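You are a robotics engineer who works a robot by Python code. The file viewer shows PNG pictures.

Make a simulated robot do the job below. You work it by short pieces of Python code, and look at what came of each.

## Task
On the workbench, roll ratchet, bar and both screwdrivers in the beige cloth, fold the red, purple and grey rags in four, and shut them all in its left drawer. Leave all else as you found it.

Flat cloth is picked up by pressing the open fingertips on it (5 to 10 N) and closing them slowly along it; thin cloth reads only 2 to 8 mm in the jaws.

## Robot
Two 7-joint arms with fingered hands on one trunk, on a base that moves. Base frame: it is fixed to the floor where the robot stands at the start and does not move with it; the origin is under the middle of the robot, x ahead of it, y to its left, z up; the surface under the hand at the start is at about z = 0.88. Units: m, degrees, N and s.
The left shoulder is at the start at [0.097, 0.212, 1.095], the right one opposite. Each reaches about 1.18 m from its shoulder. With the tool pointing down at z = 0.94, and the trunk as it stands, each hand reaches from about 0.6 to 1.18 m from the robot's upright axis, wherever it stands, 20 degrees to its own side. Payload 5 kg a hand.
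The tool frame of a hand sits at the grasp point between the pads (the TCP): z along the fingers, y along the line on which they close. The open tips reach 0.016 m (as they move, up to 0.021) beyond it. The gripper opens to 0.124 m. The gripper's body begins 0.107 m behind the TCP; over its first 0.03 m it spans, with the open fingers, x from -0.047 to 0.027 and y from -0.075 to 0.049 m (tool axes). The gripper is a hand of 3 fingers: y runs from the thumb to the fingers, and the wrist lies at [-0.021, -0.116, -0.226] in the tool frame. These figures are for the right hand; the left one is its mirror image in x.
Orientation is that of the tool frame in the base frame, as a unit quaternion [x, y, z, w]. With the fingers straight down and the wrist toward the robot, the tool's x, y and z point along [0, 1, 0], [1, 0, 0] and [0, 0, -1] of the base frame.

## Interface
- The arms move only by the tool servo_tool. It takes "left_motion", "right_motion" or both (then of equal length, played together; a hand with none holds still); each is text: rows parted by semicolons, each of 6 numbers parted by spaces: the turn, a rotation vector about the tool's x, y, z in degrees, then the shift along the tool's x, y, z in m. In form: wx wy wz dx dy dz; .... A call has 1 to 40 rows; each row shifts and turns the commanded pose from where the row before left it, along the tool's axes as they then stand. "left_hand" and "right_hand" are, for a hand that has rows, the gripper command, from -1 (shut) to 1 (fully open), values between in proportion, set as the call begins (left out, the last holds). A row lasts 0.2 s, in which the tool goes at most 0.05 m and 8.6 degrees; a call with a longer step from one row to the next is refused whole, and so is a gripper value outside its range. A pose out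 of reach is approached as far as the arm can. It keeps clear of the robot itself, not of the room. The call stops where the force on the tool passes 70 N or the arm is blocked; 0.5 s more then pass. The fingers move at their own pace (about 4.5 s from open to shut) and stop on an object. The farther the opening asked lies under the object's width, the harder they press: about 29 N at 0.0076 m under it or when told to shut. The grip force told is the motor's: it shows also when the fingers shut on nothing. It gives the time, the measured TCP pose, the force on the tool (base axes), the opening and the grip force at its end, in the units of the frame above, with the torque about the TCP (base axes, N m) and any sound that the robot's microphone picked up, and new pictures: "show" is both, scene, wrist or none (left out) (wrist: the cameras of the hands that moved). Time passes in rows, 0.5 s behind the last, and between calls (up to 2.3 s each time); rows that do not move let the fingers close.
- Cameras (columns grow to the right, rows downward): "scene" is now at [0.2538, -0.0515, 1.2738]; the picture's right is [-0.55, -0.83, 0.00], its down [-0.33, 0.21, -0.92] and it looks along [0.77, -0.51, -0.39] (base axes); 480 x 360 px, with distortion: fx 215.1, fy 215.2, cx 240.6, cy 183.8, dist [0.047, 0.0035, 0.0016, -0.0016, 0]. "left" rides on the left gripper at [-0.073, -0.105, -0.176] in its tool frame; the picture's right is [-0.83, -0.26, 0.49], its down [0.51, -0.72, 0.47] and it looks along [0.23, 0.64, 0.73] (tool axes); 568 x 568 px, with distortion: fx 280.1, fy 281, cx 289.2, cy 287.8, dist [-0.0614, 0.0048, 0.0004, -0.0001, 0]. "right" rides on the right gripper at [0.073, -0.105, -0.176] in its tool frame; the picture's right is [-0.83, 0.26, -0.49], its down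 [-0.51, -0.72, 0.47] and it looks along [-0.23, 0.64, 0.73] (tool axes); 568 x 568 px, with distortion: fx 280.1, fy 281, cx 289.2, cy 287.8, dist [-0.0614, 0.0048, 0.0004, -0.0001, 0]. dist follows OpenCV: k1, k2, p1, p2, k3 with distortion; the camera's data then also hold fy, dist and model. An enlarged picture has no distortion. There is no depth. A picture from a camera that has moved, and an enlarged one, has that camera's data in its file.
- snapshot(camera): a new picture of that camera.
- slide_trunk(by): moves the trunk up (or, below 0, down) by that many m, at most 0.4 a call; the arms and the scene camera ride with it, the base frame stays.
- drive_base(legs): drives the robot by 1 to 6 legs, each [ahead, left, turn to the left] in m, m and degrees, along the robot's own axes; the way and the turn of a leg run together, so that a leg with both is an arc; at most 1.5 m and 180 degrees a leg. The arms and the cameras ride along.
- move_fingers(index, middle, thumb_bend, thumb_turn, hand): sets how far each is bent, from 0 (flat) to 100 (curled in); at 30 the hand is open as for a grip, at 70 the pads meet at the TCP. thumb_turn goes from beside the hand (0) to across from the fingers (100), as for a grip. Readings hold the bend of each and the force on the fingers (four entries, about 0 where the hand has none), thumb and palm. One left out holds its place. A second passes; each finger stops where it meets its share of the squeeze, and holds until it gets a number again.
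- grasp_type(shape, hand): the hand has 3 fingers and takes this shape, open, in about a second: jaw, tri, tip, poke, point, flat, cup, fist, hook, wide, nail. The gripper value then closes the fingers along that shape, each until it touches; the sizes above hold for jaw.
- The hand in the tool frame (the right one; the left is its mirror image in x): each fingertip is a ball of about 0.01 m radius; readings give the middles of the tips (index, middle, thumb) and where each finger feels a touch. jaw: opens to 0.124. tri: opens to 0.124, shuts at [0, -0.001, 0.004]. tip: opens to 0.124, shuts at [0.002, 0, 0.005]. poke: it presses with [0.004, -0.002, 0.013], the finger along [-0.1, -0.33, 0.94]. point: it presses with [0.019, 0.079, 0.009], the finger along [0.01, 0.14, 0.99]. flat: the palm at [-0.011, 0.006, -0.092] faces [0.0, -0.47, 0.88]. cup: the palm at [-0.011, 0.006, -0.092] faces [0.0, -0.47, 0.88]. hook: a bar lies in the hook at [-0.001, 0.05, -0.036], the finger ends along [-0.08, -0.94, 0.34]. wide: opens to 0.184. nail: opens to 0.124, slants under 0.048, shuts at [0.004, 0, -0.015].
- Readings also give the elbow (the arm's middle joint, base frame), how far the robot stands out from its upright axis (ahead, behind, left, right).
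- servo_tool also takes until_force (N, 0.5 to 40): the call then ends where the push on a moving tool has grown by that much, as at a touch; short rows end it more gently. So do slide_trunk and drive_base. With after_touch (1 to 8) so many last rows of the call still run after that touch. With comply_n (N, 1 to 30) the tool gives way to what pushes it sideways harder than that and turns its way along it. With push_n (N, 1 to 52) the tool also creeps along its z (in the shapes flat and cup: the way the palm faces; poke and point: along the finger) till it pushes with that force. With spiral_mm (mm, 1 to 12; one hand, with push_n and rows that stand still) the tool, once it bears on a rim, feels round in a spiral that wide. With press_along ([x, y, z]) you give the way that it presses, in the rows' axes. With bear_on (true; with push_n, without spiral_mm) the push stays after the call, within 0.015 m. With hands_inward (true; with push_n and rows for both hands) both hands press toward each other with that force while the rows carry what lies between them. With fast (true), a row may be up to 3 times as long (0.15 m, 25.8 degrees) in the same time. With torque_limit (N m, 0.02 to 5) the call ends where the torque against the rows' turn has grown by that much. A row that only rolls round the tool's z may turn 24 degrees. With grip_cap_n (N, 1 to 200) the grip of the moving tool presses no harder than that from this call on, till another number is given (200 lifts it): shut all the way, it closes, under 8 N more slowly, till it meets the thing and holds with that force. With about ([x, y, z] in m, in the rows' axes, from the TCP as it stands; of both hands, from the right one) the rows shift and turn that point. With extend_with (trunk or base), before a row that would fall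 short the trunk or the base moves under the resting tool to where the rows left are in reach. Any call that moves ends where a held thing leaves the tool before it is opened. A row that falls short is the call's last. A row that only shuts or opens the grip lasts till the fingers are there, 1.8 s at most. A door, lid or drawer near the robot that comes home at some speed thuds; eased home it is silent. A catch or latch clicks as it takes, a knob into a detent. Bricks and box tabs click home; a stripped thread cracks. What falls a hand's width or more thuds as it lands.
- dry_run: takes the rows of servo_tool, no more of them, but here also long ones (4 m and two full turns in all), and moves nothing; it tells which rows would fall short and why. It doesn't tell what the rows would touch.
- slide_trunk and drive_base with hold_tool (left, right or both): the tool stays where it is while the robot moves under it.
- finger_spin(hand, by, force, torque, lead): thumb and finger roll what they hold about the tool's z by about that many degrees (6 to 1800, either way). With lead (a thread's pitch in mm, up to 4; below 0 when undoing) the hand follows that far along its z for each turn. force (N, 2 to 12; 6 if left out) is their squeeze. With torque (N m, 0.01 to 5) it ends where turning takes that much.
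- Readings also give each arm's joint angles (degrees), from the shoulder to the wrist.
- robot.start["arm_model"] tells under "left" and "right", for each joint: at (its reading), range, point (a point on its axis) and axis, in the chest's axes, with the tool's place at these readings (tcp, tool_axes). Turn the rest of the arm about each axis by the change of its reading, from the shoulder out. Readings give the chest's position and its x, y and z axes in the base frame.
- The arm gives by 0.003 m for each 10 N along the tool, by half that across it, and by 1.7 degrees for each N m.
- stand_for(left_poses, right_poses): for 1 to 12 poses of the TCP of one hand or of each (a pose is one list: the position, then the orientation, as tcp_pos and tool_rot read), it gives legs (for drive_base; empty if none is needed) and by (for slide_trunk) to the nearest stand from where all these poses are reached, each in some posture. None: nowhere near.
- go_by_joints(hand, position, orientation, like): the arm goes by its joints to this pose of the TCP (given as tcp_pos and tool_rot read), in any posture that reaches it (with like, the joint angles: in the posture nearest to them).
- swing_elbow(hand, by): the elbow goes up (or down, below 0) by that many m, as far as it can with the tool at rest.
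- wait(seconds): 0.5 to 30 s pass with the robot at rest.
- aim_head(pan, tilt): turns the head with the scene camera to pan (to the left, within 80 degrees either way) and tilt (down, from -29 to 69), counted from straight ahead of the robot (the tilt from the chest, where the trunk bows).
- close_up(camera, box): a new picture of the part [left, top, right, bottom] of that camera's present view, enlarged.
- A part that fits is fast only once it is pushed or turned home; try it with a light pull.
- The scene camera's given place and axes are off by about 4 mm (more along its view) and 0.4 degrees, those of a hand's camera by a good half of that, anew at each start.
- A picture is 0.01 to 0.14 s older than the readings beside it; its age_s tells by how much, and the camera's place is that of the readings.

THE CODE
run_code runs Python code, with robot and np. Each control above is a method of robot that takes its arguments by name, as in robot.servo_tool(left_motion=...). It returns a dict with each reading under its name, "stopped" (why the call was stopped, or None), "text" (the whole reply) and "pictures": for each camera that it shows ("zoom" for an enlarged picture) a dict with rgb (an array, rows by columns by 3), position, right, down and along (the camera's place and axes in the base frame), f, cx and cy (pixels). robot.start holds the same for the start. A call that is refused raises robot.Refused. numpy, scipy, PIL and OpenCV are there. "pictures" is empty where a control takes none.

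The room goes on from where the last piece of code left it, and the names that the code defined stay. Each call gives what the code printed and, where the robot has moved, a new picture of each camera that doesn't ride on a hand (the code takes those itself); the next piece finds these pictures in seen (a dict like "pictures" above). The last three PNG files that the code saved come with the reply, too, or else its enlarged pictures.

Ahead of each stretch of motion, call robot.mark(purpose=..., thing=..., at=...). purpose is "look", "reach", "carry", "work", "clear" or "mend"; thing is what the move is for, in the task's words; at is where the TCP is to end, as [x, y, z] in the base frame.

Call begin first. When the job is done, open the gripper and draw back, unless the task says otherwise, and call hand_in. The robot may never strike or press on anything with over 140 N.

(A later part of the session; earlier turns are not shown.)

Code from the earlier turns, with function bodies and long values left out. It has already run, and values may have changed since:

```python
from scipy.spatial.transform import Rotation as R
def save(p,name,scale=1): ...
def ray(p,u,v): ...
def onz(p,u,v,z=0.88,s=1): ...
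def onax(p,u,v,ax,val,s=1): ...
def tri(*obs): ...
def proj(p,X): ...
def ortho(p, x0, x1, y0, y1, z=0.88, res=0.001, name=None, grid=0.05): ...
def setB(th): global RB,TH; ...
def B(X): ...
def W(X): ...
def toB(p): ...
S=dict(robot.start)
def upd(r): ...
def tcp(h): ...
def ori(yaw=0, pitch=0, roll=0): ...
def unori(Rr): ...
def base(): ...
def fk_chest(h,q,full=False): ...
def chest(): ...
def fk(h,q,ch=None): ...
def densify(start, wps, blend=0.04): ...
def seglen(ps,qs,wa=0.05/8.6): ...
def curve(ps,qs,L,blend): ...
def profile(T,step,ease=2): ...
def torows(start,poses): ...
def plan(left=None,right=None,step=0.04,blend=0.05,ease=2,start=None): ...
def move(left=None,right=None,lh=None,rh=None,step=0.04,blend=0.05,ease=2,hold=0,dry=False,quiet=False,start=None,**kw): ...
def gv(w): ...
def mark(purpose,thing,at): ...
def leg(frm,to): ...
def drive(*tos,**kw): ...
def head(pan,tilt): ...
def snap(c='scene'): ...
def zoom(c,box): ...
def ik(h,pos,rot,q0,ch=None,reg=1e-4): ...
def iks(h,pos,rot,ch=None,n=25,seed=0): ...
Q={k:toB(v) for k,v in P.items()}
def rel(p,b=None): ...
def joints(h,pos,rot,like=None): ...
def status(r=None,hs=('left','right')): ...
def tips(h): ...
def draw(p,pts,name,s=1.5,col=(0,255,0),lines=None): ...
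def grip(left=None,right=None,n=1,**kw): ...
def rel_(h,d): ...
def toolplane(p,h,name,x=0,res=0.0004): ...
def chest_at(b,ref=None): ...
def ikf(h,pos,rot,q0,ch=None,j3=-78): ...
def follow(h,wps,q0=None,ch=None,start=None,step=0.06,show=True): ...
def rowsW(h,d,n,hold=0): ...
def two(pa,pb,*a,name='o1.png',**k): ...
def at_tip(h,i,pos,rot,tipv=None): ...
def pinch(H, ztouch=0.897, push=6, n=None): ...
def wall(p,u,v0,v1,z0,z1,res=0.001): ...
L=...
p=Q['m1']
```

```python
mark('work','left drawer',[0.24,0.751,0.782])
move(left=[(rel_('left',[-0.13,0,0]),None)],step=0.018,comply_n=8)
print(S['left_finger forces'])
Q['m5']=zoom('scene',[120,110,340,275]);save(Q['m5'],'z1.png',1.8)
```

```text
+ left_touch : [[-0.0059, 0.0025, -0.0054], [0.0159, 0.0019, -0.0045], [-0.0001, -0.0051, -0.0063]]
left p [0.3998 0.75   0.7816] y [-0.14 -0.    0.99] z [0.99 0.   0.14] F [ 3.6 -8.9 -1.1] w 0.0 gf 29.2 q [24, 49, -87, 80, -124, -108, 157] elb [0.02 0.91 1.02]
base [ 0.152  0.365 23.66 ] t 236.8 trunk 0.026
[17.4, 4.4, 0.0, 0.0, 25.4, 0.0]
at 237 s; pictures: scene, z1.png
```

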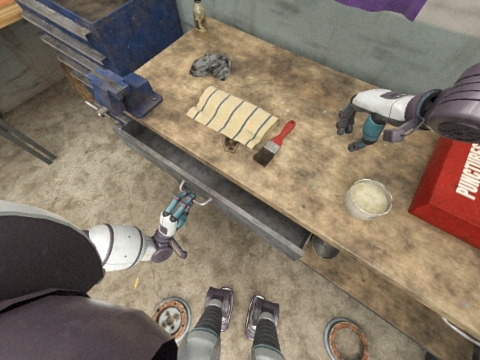

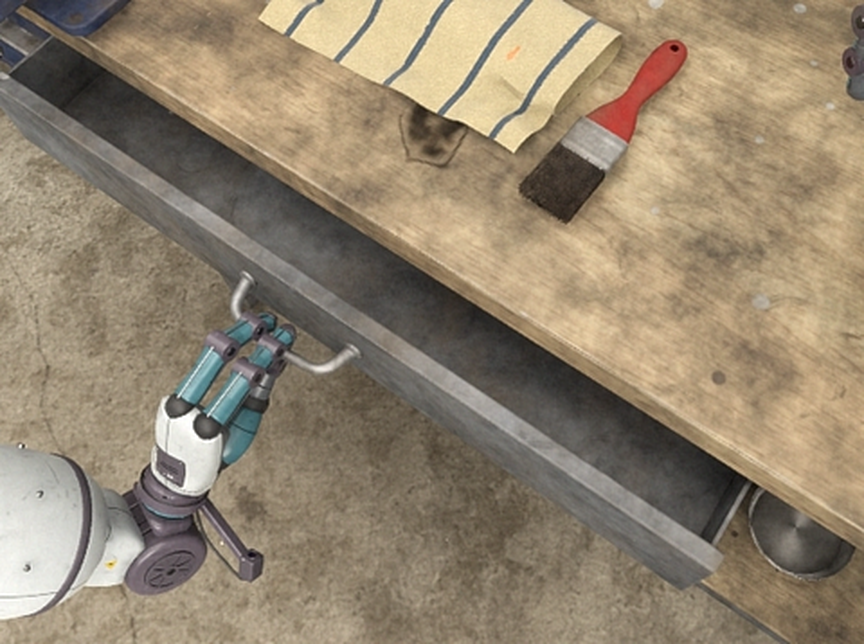

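```python
move(left=[([0.245,0.746,0.7816],None)],dry=True)
move(left=[([0.245,0.746,0.7816],None)],step=0.02,comply_n=6)
Q['m6']=toB(robot.snapshot(camera='scene')['pictures']['scene']);save(Q['m6'],'m6.png',2)
ortho(Q['m6'],0.1,0.7,0.2,1.3,z=0.836,res=0.0012,name='o1.png',grid=0.05);
```

```text
6 rows: every row is in reach
left fingertips at the last pose, as now bent (base frame): [[0.425, 0.657, 0.788], [0.43, 0.678, 0.788], [0.427, 0.662, 0.773]]
  + left_touch : [[-0.0062, 0.0022, -0.0051], [0.0167, 0.0023, -0.0052], [-0.0005, -0.005, -0.0055]]
left p [0.2449 0.7466 0.7813] y [-0.14 -0.    0.99] z [0.99 0.01 0.14] F [ 3.  -0.1 -1.1] w 0.0 gf 29.2 q [9, 54, -81, 81, -132, -116, 156] elb [-0.07  0.9   1.05]
base [ 0.152  0.365 23.66 ] t 239.2 trunk 0.026
at 239 s; pictures: scene, m6.png, o1.png
```

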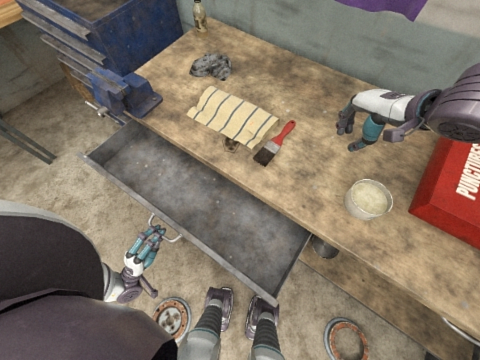

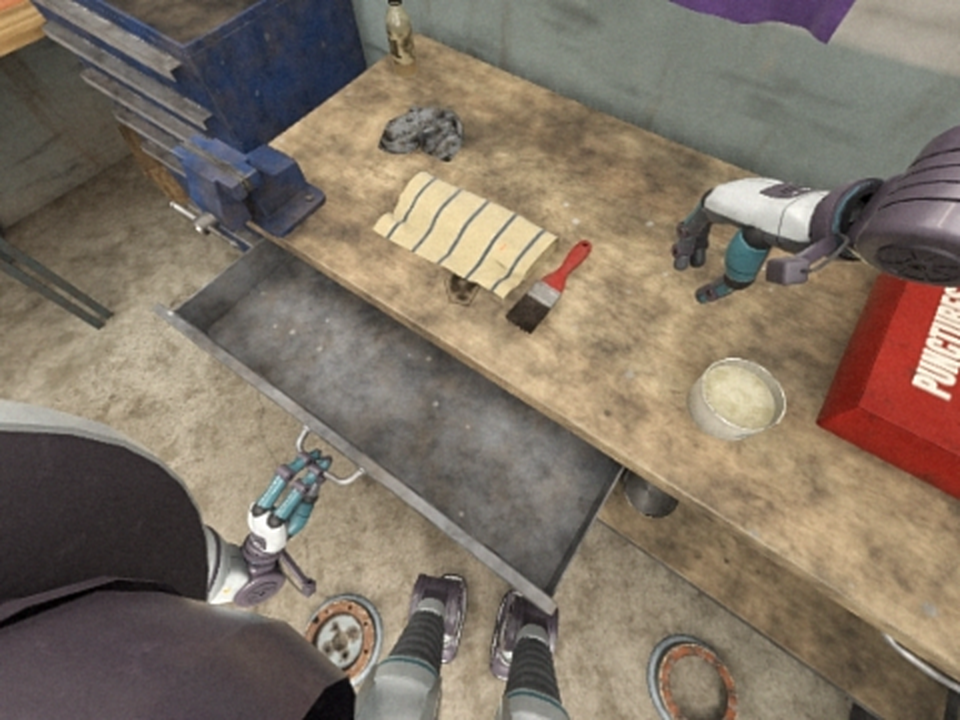

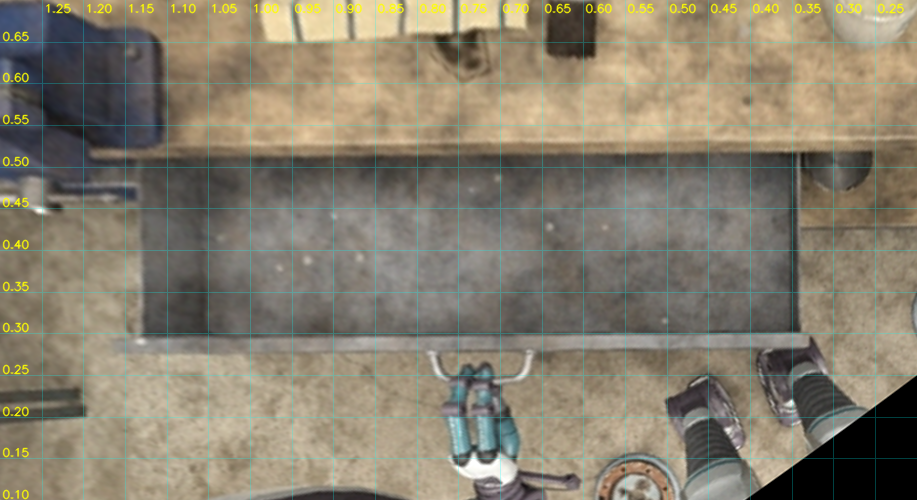

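```python
Q['m7']=zoom('scene',[70,60,170,135]);save(Q['m7'],'z1.png',1.8)
Q['m8']=zoom('scene',[175,70,295,160]);save(Q['m8'],'z2.png',1.8)
print('vise handle',tri((Q['m6'],250,247,2),(Q['g3'],582,28,1.5)))
ortho(Q['m8'],0.58,0.85,0.58,1.0,z=0.905,res=0.0006,name='o1.png',grid=0.05);
```

```text
vise handle (array([0.4451, 1.0432, 0.9339]), [0.0074, 0.0074])
at 239 s; pictures: z1.png, z2.png, o1.png
```

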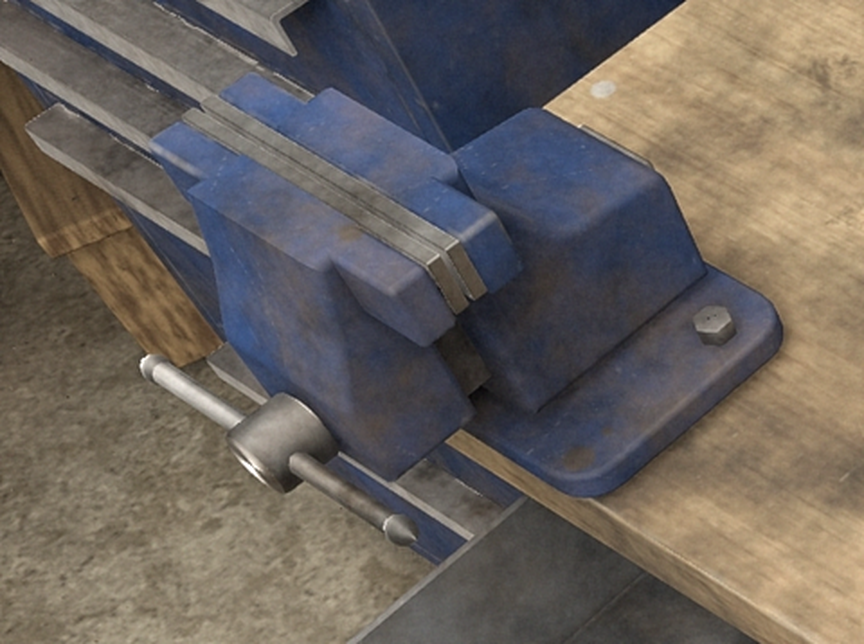

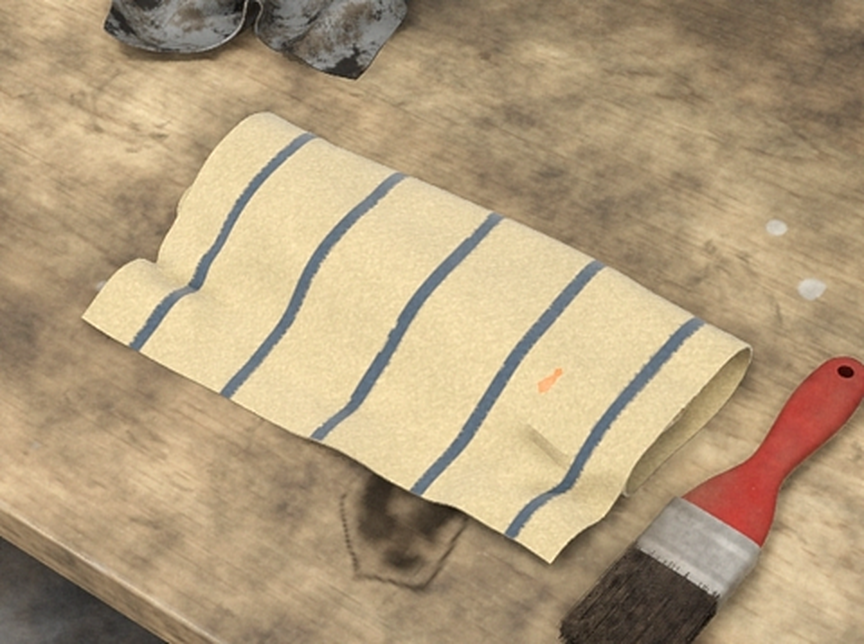

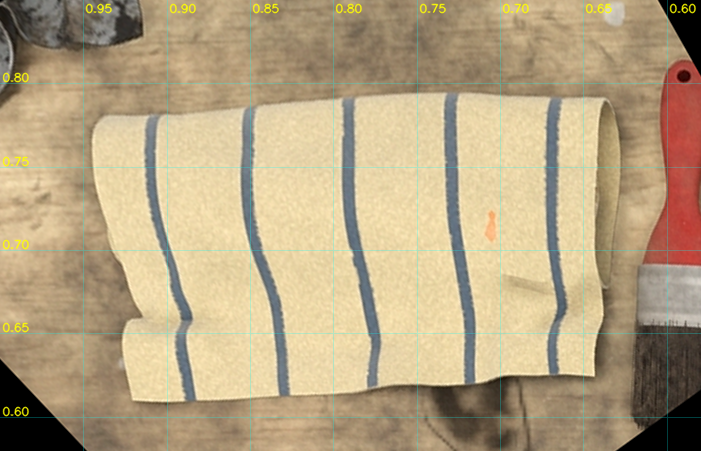

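```python
L=[([0.20,0.747,0.781],ori(0,93)),([0.20,0.80,0.86],ori(0,68)),([0.36,0.86,0.96],ori(-5,35)),([0.62,0.81,0.99],ori(-3,8)),([0.731,0.788,0.955],ori(-2,1))]
follow('left',L);move(left=L,dry=True)
mark('clear','left drawer',L[0][0])
grip(left=gv(0.032))
move(left=L[:1],step=0.025,ease=1,quiet=True)
mark('reach','beige cloth roll',[0.731,0.788,0.90])
move(left=L[1:],lh=1,step=0.045)
Q['n0']=snap('left');draw(Q['n0'],tips('left')*[1,1,0]+[0,0,0.895],'left.png')
```

```text
left [0.2   0.747 0.781] err 0.0 q [   2.   57.  -76.   83. -134. -114.  157.] elb [-0.1   0.9   1.07] wr [-0.02  0.77  0.65]
left [0.2  0.8  0.86] err 0.0 q [  -2.   80.  -78.  109. -121.  -94.  154.] elb [-0.11  0.99  1.24] wr [-0.05  0.82  0.84]
left [0.36 0.86 0.96] err 0.0 q [ 31. 103. -78. 133. -93. -36. 156.] elb [-0.11  1.    1.43] wr [0.14 0.9  1.08]
left [0.62 0.81 0.99] err 0.0 q [ 73.  69. -78. 124.  44. -46.  42.] elb [0.09 1.04 1.26] wr [0.48 0.84 1.2 ]
left [0.731 0.788 0.955] err 0.0 q [ 76.  52. -78. 108.  50. -54.  37.] elb [0.22 1.01 1.22] wr [0.61 0.81 1.18]
22 rows: every row is in reach
left fingertips at the last pose, as now bent (base frame): [[0.907, 0.574, 0.952], [0.913, 0.595, 0.953], [0.895, 0.585, 0.954]]
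  + left_mean force : [0.64, -1.24, -2.27]
  + right_mean force : [0.25, 0.07, 0.31]
left p [0.243  0.7463 0.7822] y [-0.14 -0.    0.99] z [0.99 0.01 0.14] F [-0.3 -1.3 -1.2] w 0.0313 gf 0.2 q [6, 54, -77, 81, -133, -115, 157] elb [-0.08  0.89  1.05]
base [ 0.152  0.365 23.66 ] t 241.2 trunk 0.026
left p [0.731  0.789  0.9563] y [ 1.   -0.03  0.02] z [ 0.02 -0.   -1.  ] F [ 0.7 -0.2 -0.4] w 0.1152 gf 0.1 q [50, 41, -41, 108, 44, -71, 20] elb [0.2  0.94 1.07]
base [ 0.152  0.365 23.66 ] t 247.2 trunk 0.026
at 247 s; pictures: scene, left.png
```

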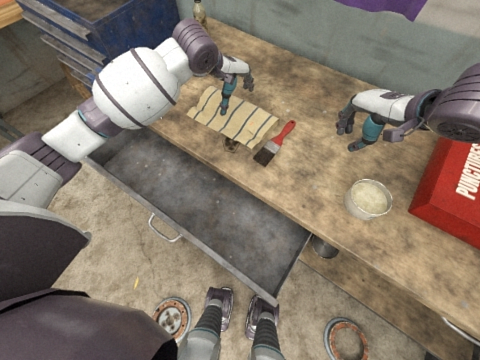

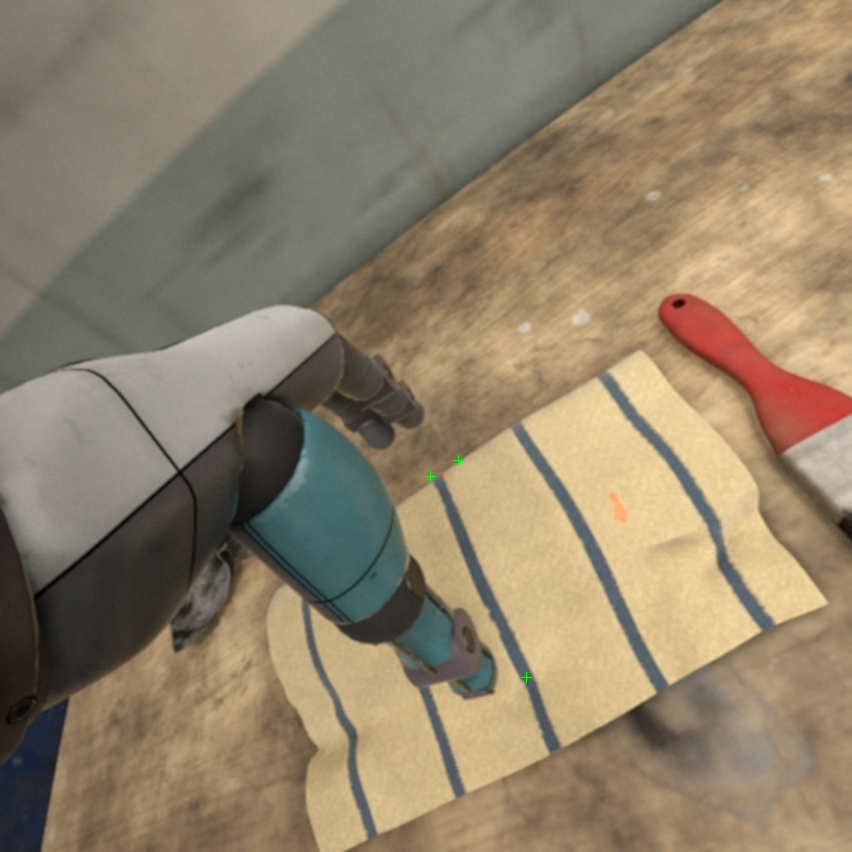

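```python
move(left=[([0.735,0.788,0.925],ori(-2,1)),([0.735,0.788,0.895],None)],step=0.012,until_force=3.5)
print(tips('left'))
move(left=[(rel_('left',[-0.001,0,0.002]),None)],lh=-1,step=0.002,ease=0,hold=14)
print(tips('left'),S['left_finger forces'])
Q['n1']=snap('left');draw(Q['n1'],None,'left.png')
Q['n2']=zoom('scene',[175,60,305,160]);save(Q['n2'],'z1.png',1.8)
```

```text
+ left_touch : [None, [0.0111, 0.0742, 0.0164], None]
left p [0.7344 0.7882 0.8972] y [ 1.   -0.03  0.02] z [ 0.02 -0.   -1.  ] F [ 0.2 -0.   2.7] w 0.1148 gf 0.0 q [46, 40, -43, 104, 40, -65, 18] elb [0.19 0.93 1.05]
base [ 0.152  0.365 23.66 ] t 252.2 trunk 0.026
[[0.8044 0.7784 0.8947]
 [0.8057 0.8025 0.8934]
 [0.6626 0.7905 0.893 ]]
  + left_mean force : [0.66, -0.52, 2.94]
  + right_mean force : [0.2, 0.39, 0.23]
left p [0.7343 0.7881 0.9001] y [ 1.   -0.03  0.02] z [ 0.02 -0.   -1.  ] F [1.4 0.3 5.3] w 0.0612 gf 28.7 q [46, 40, -43, 104, 41, -65, 18] elb [0.19 0.93 1.05]
base [ 0.152  0.365 23.66 ] t 255.8 trunk 0.026
[[0.7763 0.7784 0.8957]
 [0.7719 0.8026 0.8956]
 [0.6895 0.7907 0.8954]] [0.2, 0.1, 0.0, 0.1, 0.2, 0.0]
at 256 s; pictures: scene, left.png, z1.png
```

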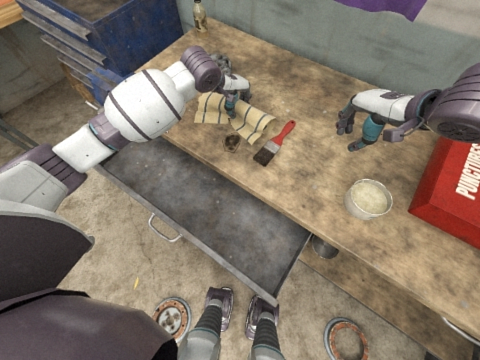

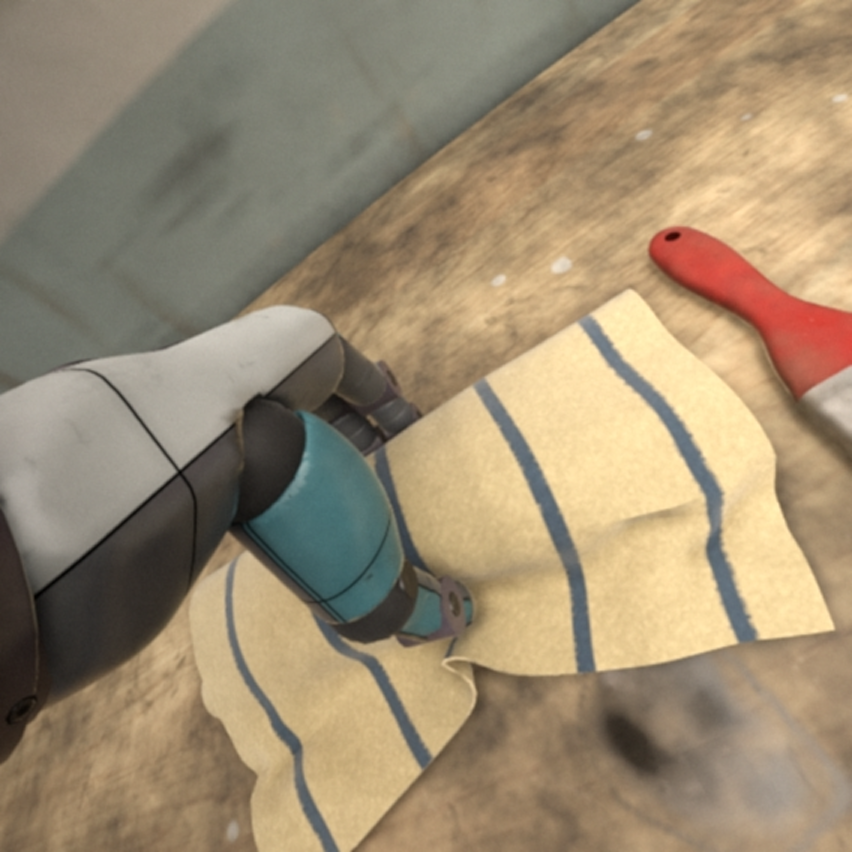

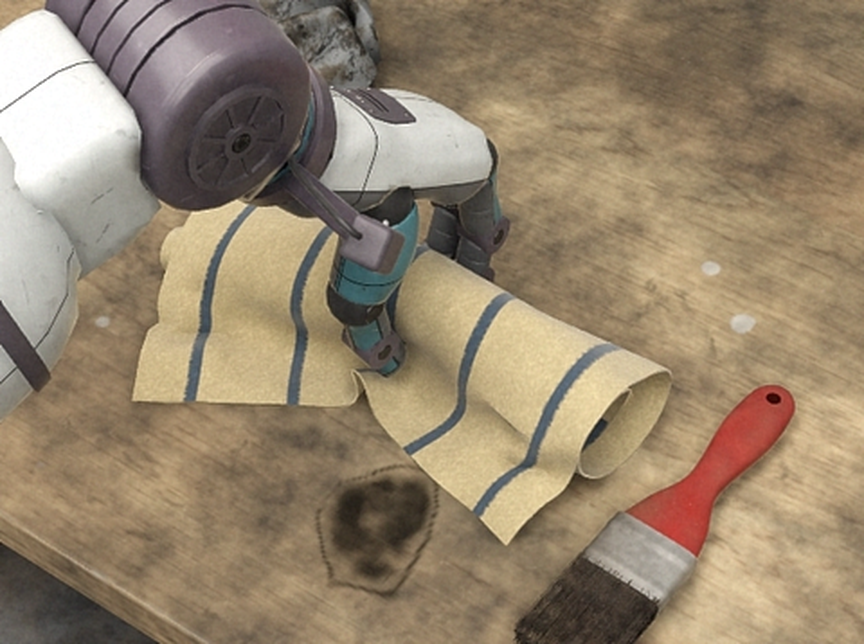

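```python
mark('carry','beige cloth roll',[0.40,0.945,0.76])
move(left=[([0.728,0.788,0.975],None)],step=0.015)
Q['n3']=snap('left');draw(Q['n3'],None,'left.png')
Q['n4']=zoom('scene',[175,50,305,150]);save(Q['n4'],'z1.png',1.8)
Q['n5']=snap('right');draw(Q['n5'],None,'right.png')
print(B(S['left_wrist_torque']))
```

```text
+ left_touch : [[-0.0067, 0.0094, 0.0053], None, None]
left p [0.7273 0.7882 0.9728] y [ 1.   -0.03  0.02] z [ 0.02 -0.   -1.  ] F [ 0.6 -0.4 -5.8] w 0.014 gf 28.9 q [51, 42, -41, 109, 44, -72, 20] elb [0.2  0.95 1.08]
base [ 0.152  0.365 23.66 ] t 258.5 trunk 0.026
[-0.0538  0.048   0.    ]
at 259 s; pictures: scene, left.png, z1.png, right.png
```

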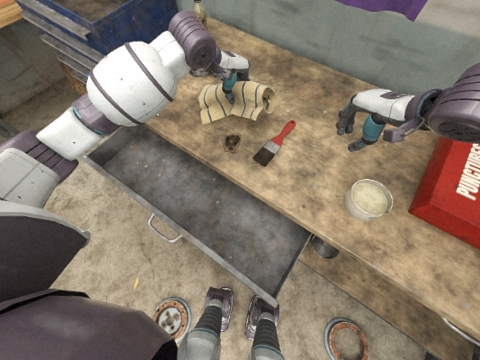

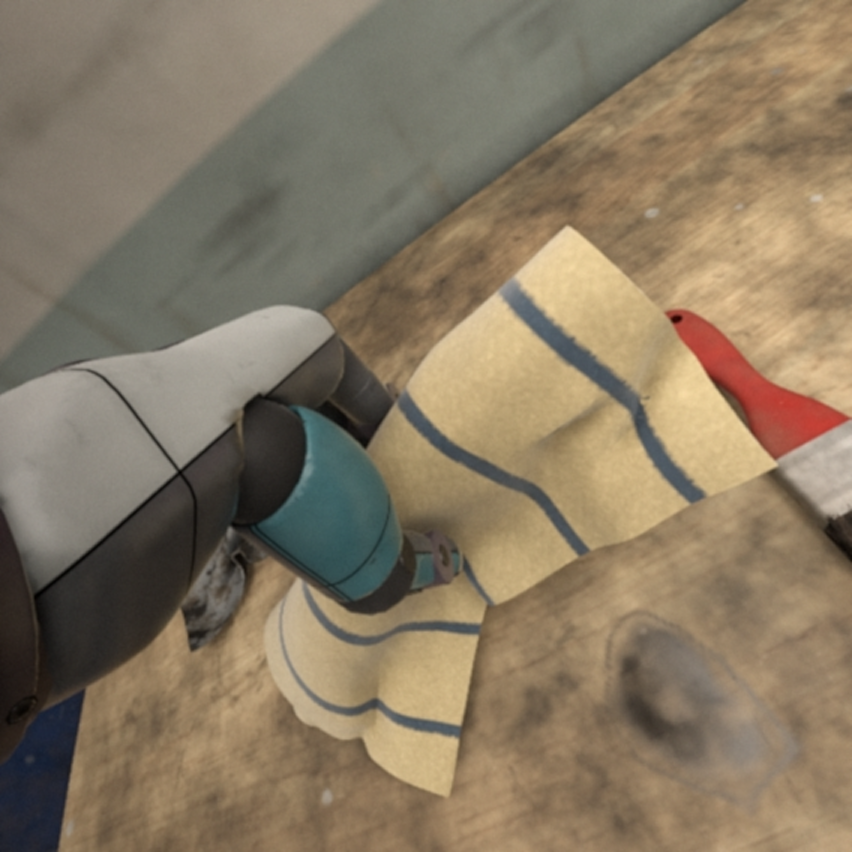

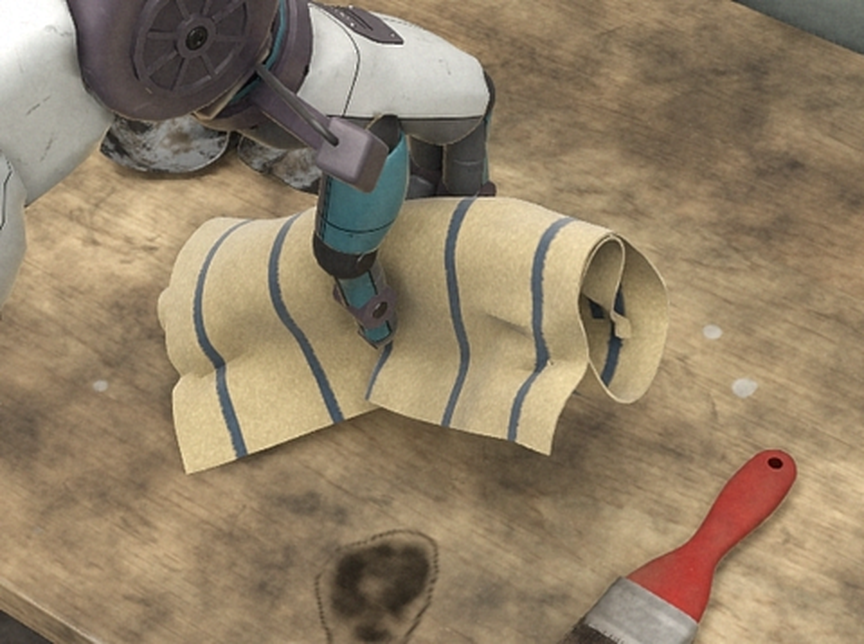

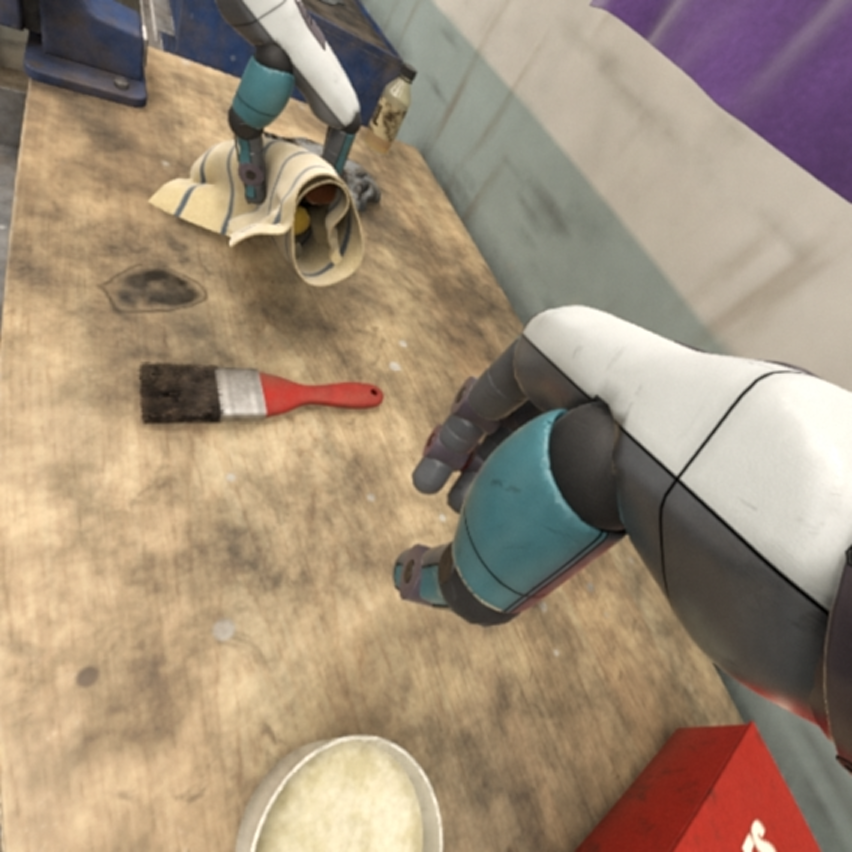

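```python
Q['n6']=zoom('right',[85,60,275,210]);save(Q['n6'],'z1.png',1.6)
Q['n7']=zoom('scene',[235,75,290,120]);save(Q['n7'],'z2.png',1.6)
print(tips('left'))
print(tri((Q['n5'],320,287,1.5),(Q['n4'],620,403,1.8)),tri((Q['n5'],231,246,1.5),(Q['n4'],551,456,1.8)),tri((Q['n5'],149,201,1.5),(Q['n4'],187,473,1.8)),tri((Q['n5'],322,181,1.5),(Q['n4'],615,233,1.8)))
```

```text
[[0.7441 0.78   0.9682]
 [0.7428 0.804  0.9677]
 [0.7053 0.7896 0.9698]]
(array([0.7361, 0.6545, 0.9723]), [0.0033, 0.0033]) (array([0.6561, 0.6462, 1.0075]), [0.0005, 0.0005]) (array([0.6214, 0.8559, 0.8882]), [0.0008, 0.0008]) (array([0.7136, 0.6603, 1.0722]), [0.0069, 0.0069])
at 261 s; pictures: z1.png, z2.png
```

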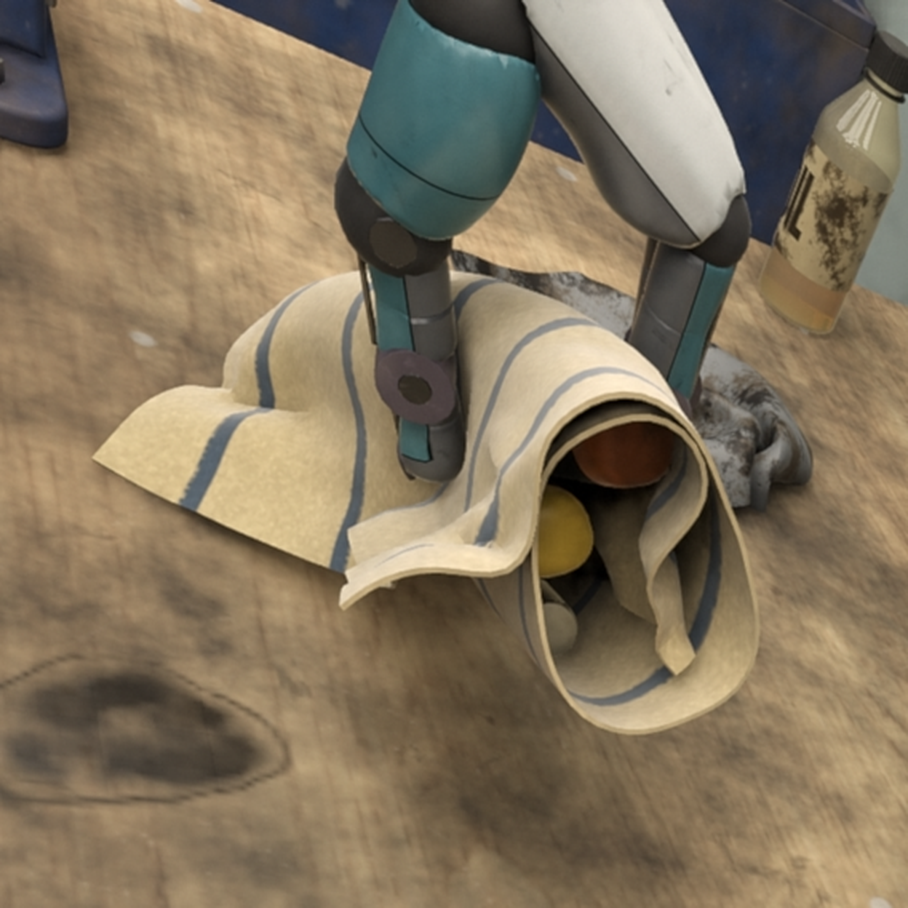

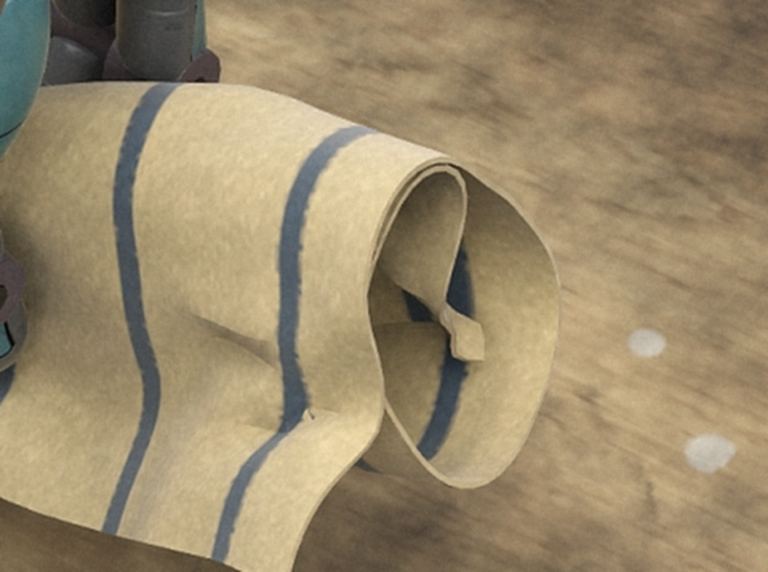

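```python
L=[([0.70,0.788,0.995],ori(-2,30,20))]
follow('left',L)
move(left=L,step=0.02)
Q['n8']=zoom('right',[40,40,290,230]);save(Q['n8'],'z1.png',1.6)
Q['n9']=zoom('scene',[165,50,305,155]);save(Q['n9'],'z2.png',1.8)
Q['n10']=snap('left');draw(Q['n10'],None,'left.png')
print(B(S['left_wrist_torque']))
```

```text
left [0.7   0.788 0.995] err 0.0 q [ 64.  58. -78. 126.  -8. -58.  65.] elb [0.15 1.02 1.18] wr [0.49 0.74 1.13]
  + left_touch : [[-0.0104, 0.008, 0.0074], None, None]
left p [0.7001 0.788  0.9944] y [ 0.87 -0.03  0.5 ] z [ 0.48  0.32 -0.81] F [-0.1 -0.5 -6.1] w 0.0094 gf 28.6 q [32, 44, -38, 125, -2, -56, 34] elb [0.1  0.92 1.03]
base [ 0.152  0.365 23.66 ] t 263.6 trunk 0.026
[-0.0771 -0.0613  0.08  ]
at 265 s; pictures: scene, z1.png, z2.png, left.png
```

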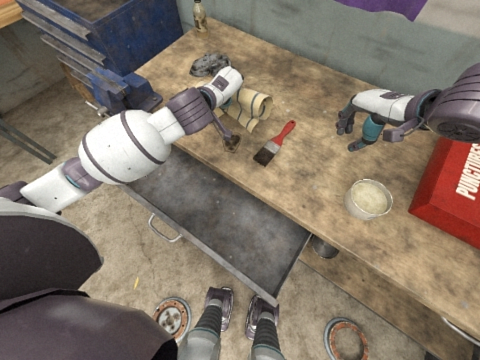

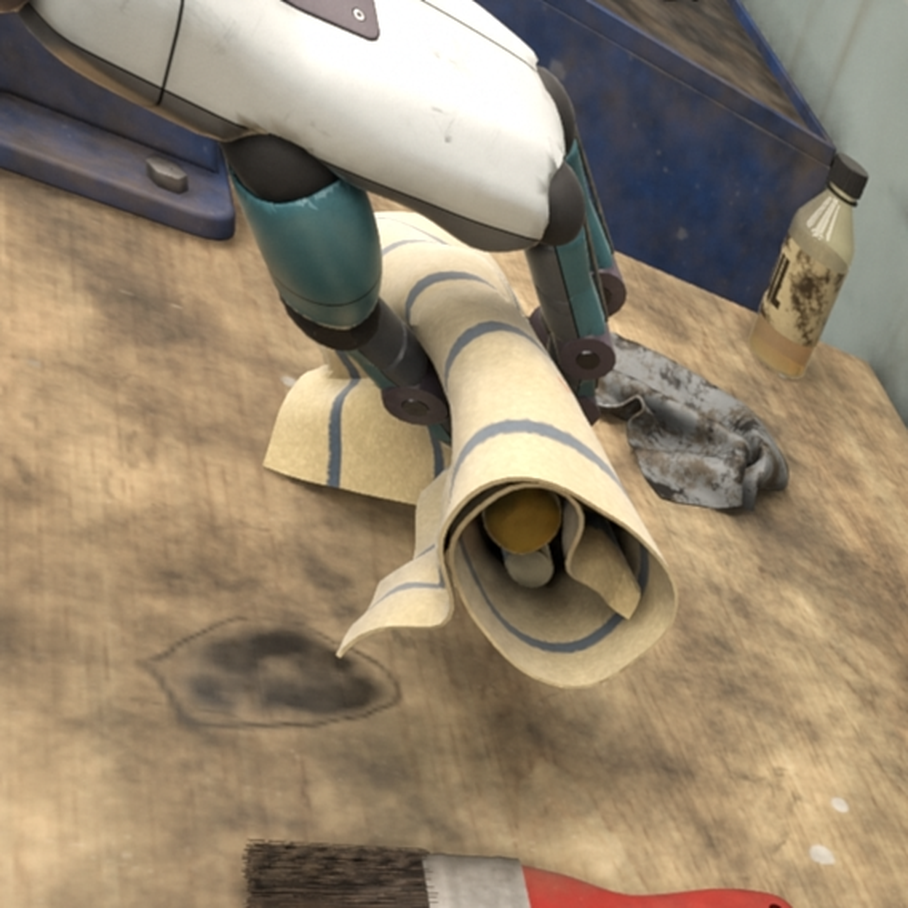

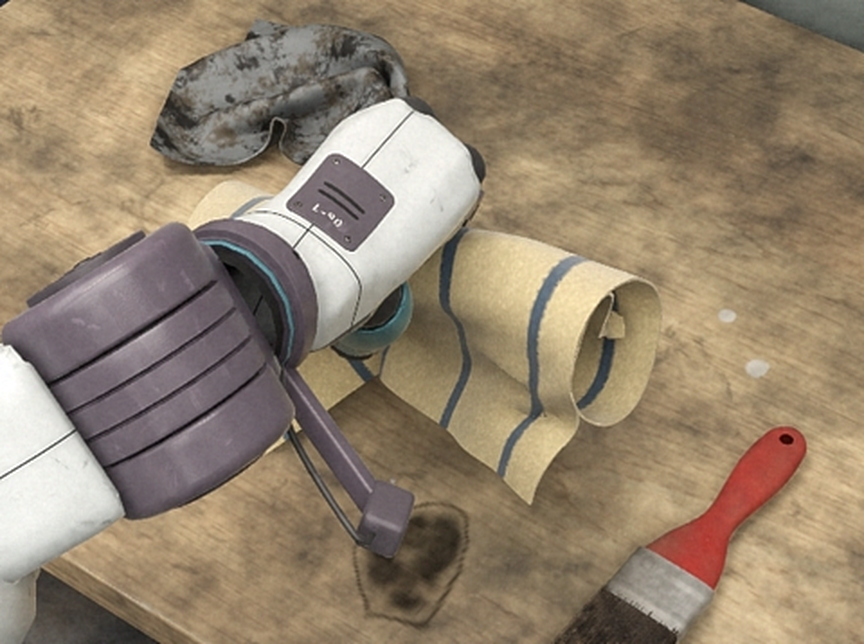

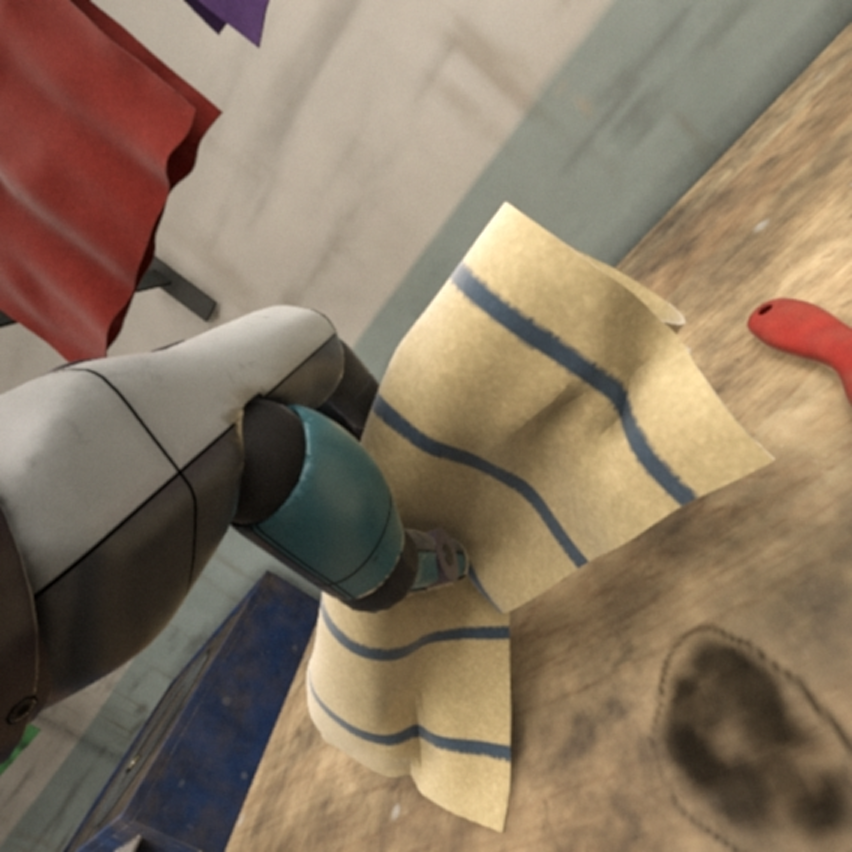

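```python
a=tri((Q['n8'],585,686,1.6),(Q['n9'],612,425,1.8));b=tri((Q['n8'],540,478,1.6),(Q['n9'],610,283,1.8));print('right end bottom/top',a,b)
print('tail right corner',tri((Q['n8'],339,655,1.6),(Q['n9'],531,503,1.8),(Q['n10'],773,459,1.5)))
print('tail left corner',tri((Q['n8'],264,465,1.6),(Q['n10'],503,831,1.5)))
print('tail mid',tri((Q['n9'],381,383,1.8),(Q['n10'],506,611,1.5)))
print('stripe5 edge',tri((Q['n9'],501,472,1.8),(Q['n10'],690,501,1.5)),'stripe1 edge',tri((Q['n8'],334,486,1.6),(Q['n10'],510,752,1.5)))
print('crease L',tri((Q['n8'],355,378,1.6),(Q['n10'],420,730,1.5)),'crease R',tri((Q['n9'],538,413,1.8),(Q['n10'],622,398,1.5)))
def follow(h,wps,q0=None,ch=None,start=None,step=0.06,show=True,j3=None):
    q=np.array(S[h+'_joint angles'] if q0 is None else q0,float); j3=q[2] if j3 is None else j3
    if start is None:
        p,Rt,_=fk(h,q,ch);start=(p,R.from_matrix(Rt))
    cur=start
    for w in wps:
        st,PP=plan(**{h:[w]},step=step,ease=0,start={h:cur});worst=0
        for p,r in PP[h]:
            q,e=ikf(h,p,r,q,ch,j3);worst=max(worst,e)
        cur=PP[h][-1];pts=fk(h,q,ch)[2]
        if show: print(h,np.round(cur[0],3),'err',round(worst,4),'q',q.round(0),'elb',pts[3].round(2),'wr',pts[5].round(2))
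    return q
L=[([0.73,0.788,1.0],ori(-2,60,25)),([0.66,0.788,0.93],ori(-2,60,20))]
follow('left',L);follow('left',L,j3=-70);
```

```text
right end bottom/top (array([0.7098, 0.6544, 0.9634]), [0.0028, 0.0028]) (array([0.6825, 0.6523, 1.0577]), [0.0122, 0.0122])
tail right corner (array([0.6334, 0.6575, 0.9661]), [0.0064, 0.0035, 0.0046])
tail left corner (array([0.6219, 0.8607, 0.883 ]), [0.005, 0.005])
tail mid (array([0.6649, 0.7764, 0.9534]), [0.0021, 0.0021])
stripe5 edge (array([0.6534, 0.6865, 0.9554]), [0.0009, 0.0009]) stripe1 edge (array([0.6492, 0.8439, 0.8929]), [0.0041, 0.0041])
crease L (array([0.662 , 0.8892, 0.9217]), [0.0044, 0.0044]) crease R (array([0.67  , 0.6778, 0.991 ]), [0.0023, 0.0023])
left [0.73  0.788 1.   ] err 0.0 q [ 22.  38. -37. 116. -59. -39.  77.] elb [0.07 0.86 0.98] wr [0.48 0.72 1.01]
left [0.66  0.788 0.93 ] err 0.0 q [ 13.  44. -37. 116. -76. -37.  98.] elb [-0.01  0.87  1.  ] wr [0.41 0.74 0.94]
left [0.73  0.788 1.   ] err 0.0 q [ 46.  51. -70. 116. -57. -59.  93.] elb [0.13 0.97 1.09] wr [0.48 0.72 1.01]
left [0.66  0.788 0.93 ] err 0.0 q [ 37.  56. -70. 116. -70. -56. 107.] elb [0.06 0.97 1.09] wr [0.41 0.74 0.94]
at 265 s; pictures: none, as the robot has not moved
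```

```python
mark('work','beige cloth roll',[0.66,0.79,0.925])
L=[([0.735,0.79,1.025],ori(8,56,12))]
move(left=L,step=0.018)
Q['o0']=zoom('right',[40,30,290,220]);save(Q['o0'],'z1.png',1.6)
Q['o1']=zoom('scene',[175,40,315,145]);save(Q['o1'],'z2.png',1.8)
Q['o2']=snap('left');draw(Q['o2'],None,'left.png')
print(B(S['left_wrist_torque']))
```

```text
+ left_touch : [[-0.0115, 0.0078, 0.0052], None, [-0.0028, -0.0153, 0.0073]]
left p [0.7351 0.79   1.0253] y [0.55 0.08 0.83] z [ 0.77  0.32 -0.54] F [-0.  -1.  -6.1] w 0.0072 gf 28.9 q [18, 30, -24, 120, -35, -34, 53] elb [0.07 0.8  0.94]
base [ 0.152  0.365 23.66 ] t 267.2 trunk 0.026
[-0.072  -0.0807  0.17  ]
at 268 s; pictures: scene, z1.png, z2.png, left.png
```

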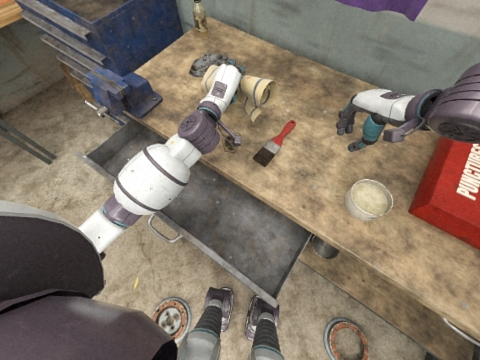

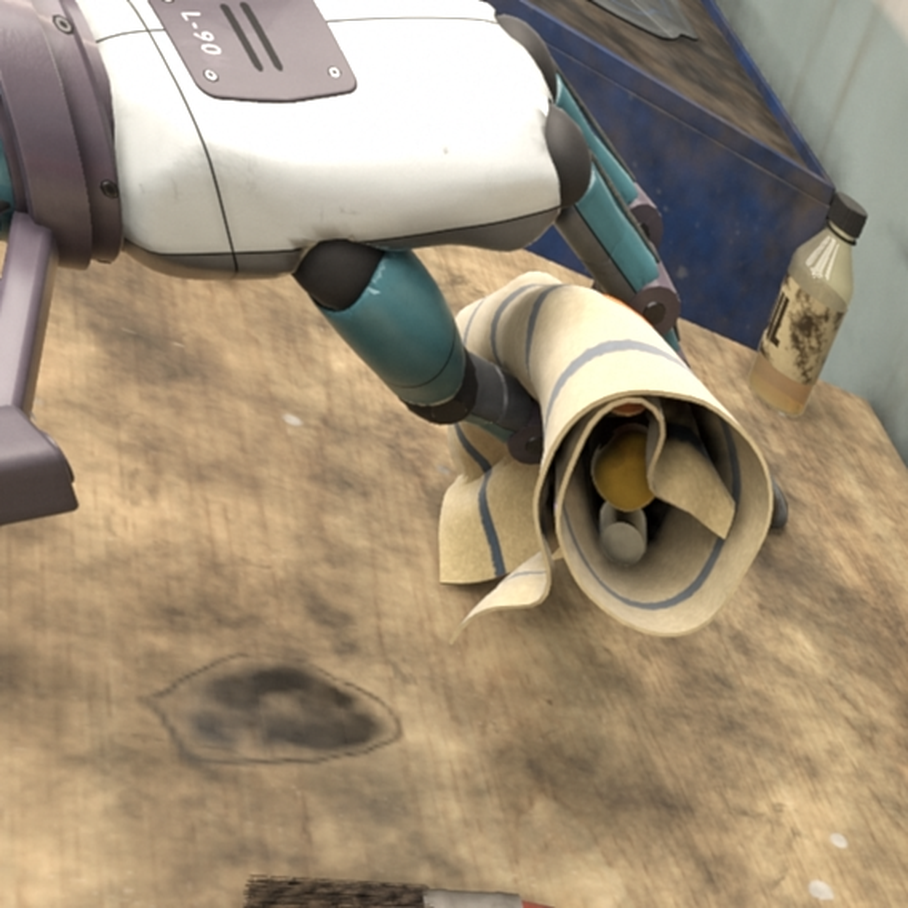

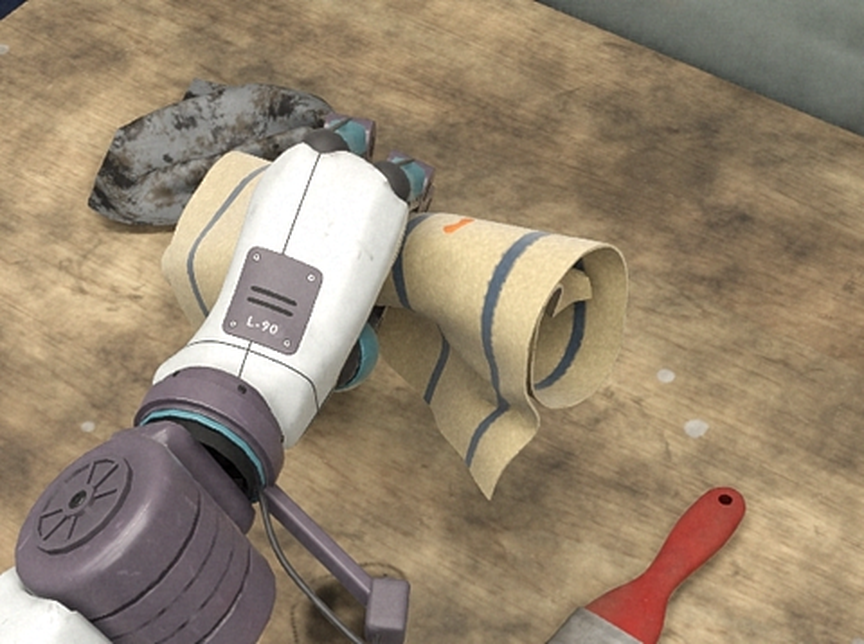

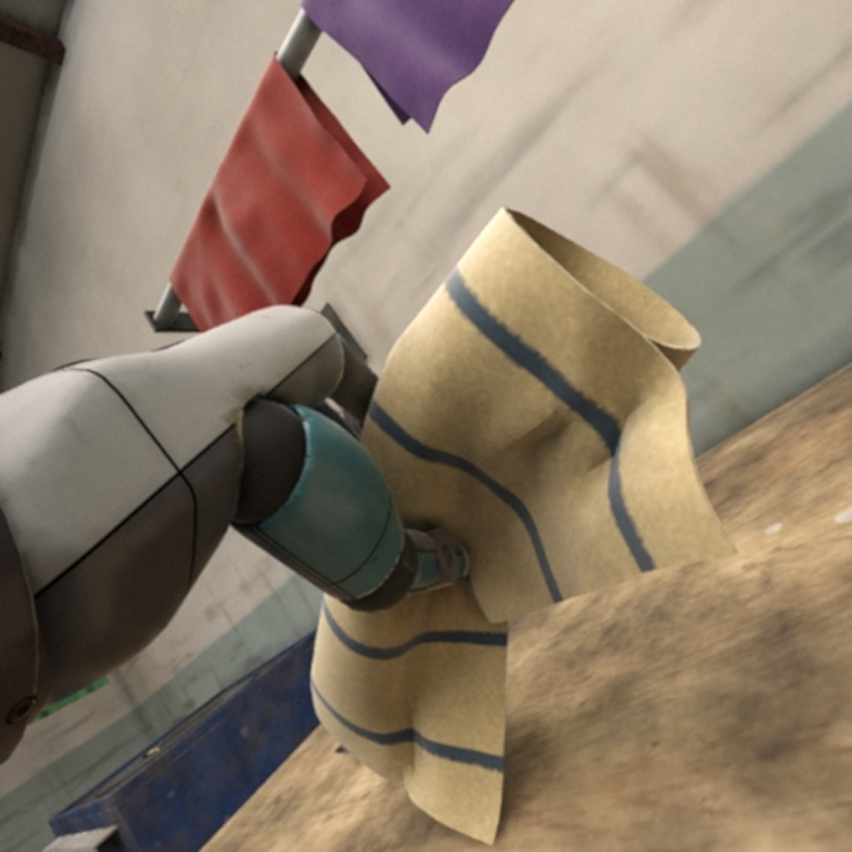

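```python
print('tail right corner',tri((Q['o0'],452,643,1.6),(Q['o1'],490,500,1.8),(Q['o2'],736,553,1.5)))
print('tail left corner',tri((Q['o0'],440,583,1.6),(Q['o2'],494,843,1.5)))
print('stripe5 edge',tri((Q['o1'],470,466,1.8),(Q['o2'],648,570,1.5)),'stripe4 edge',tri((Q['o1'],428,402,1.8),(Q['o2'],559,601,1.5)),'stripe1 edge',tri((Q['o0'],501,575,1.6),(Q['o2'],503,763,1.5)))
print('crease L',tri((Q['o0'],486,472,1.6),(Q['o2'],413,736,1.5)),'crease R',tri((Q['o1'],503,405,1.8),(Q['o2'],617,447,1.5)))
print('right end bottom',tri((Q['o0'],670,636,1.6),(Q['o1'],570,408,1.8)))
r=upd(robot.swing_elbow(hand='left',by=0.16));status(r,['left'])
```

```text
tail right corner (array([0.6653, 0.6697, 0.9798]), [0.0017, 0.0048, 0.0041])
tail left corner (array([0.6992, 0.843 , 0.882 ]), [0.003, 0.003])
stripe5 edge (array([0.6817, 0.6927, 0.9775]), [0.005, 0.005]) stripe4 edge (array([0.7079, 0.7373, 0.9722]), [0.0041, 0.0041]) stripe1 edge (array([0.7244, 0.8341, 0.9011]), [0.0029, 0.0029])
crease L (array([0.7167, 0.8707, 0.933 ]), [0.0036, 0.0036]) crease R (array([0.6997, 0.6847, 1.008 ]), [0.0031, 0.0031])
right end bottom (array([0.7283, 0.6577, 1.0055]), [0.0067, 0.0067])
  + left_touch : [[-0.0105, 0.0075, 0.0052], None, [-0.0038, -0.0153, 0.0066]]
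left p [0.7354 0.7905 1.0255] y [0.55 0.07 0.83] z [ 0.78  0.32 -0.54] F [-0.3 -0.8 -5.6] w 0.0072 gf 29.3 q [47, 52, -65, 120, -45, -56, 90] elb [0.12 0.98 1.1 ]
base [ 0.152  0.365 23.66 ] t 270.1 trunk 0.026
at 270 s; pictures: scene
```

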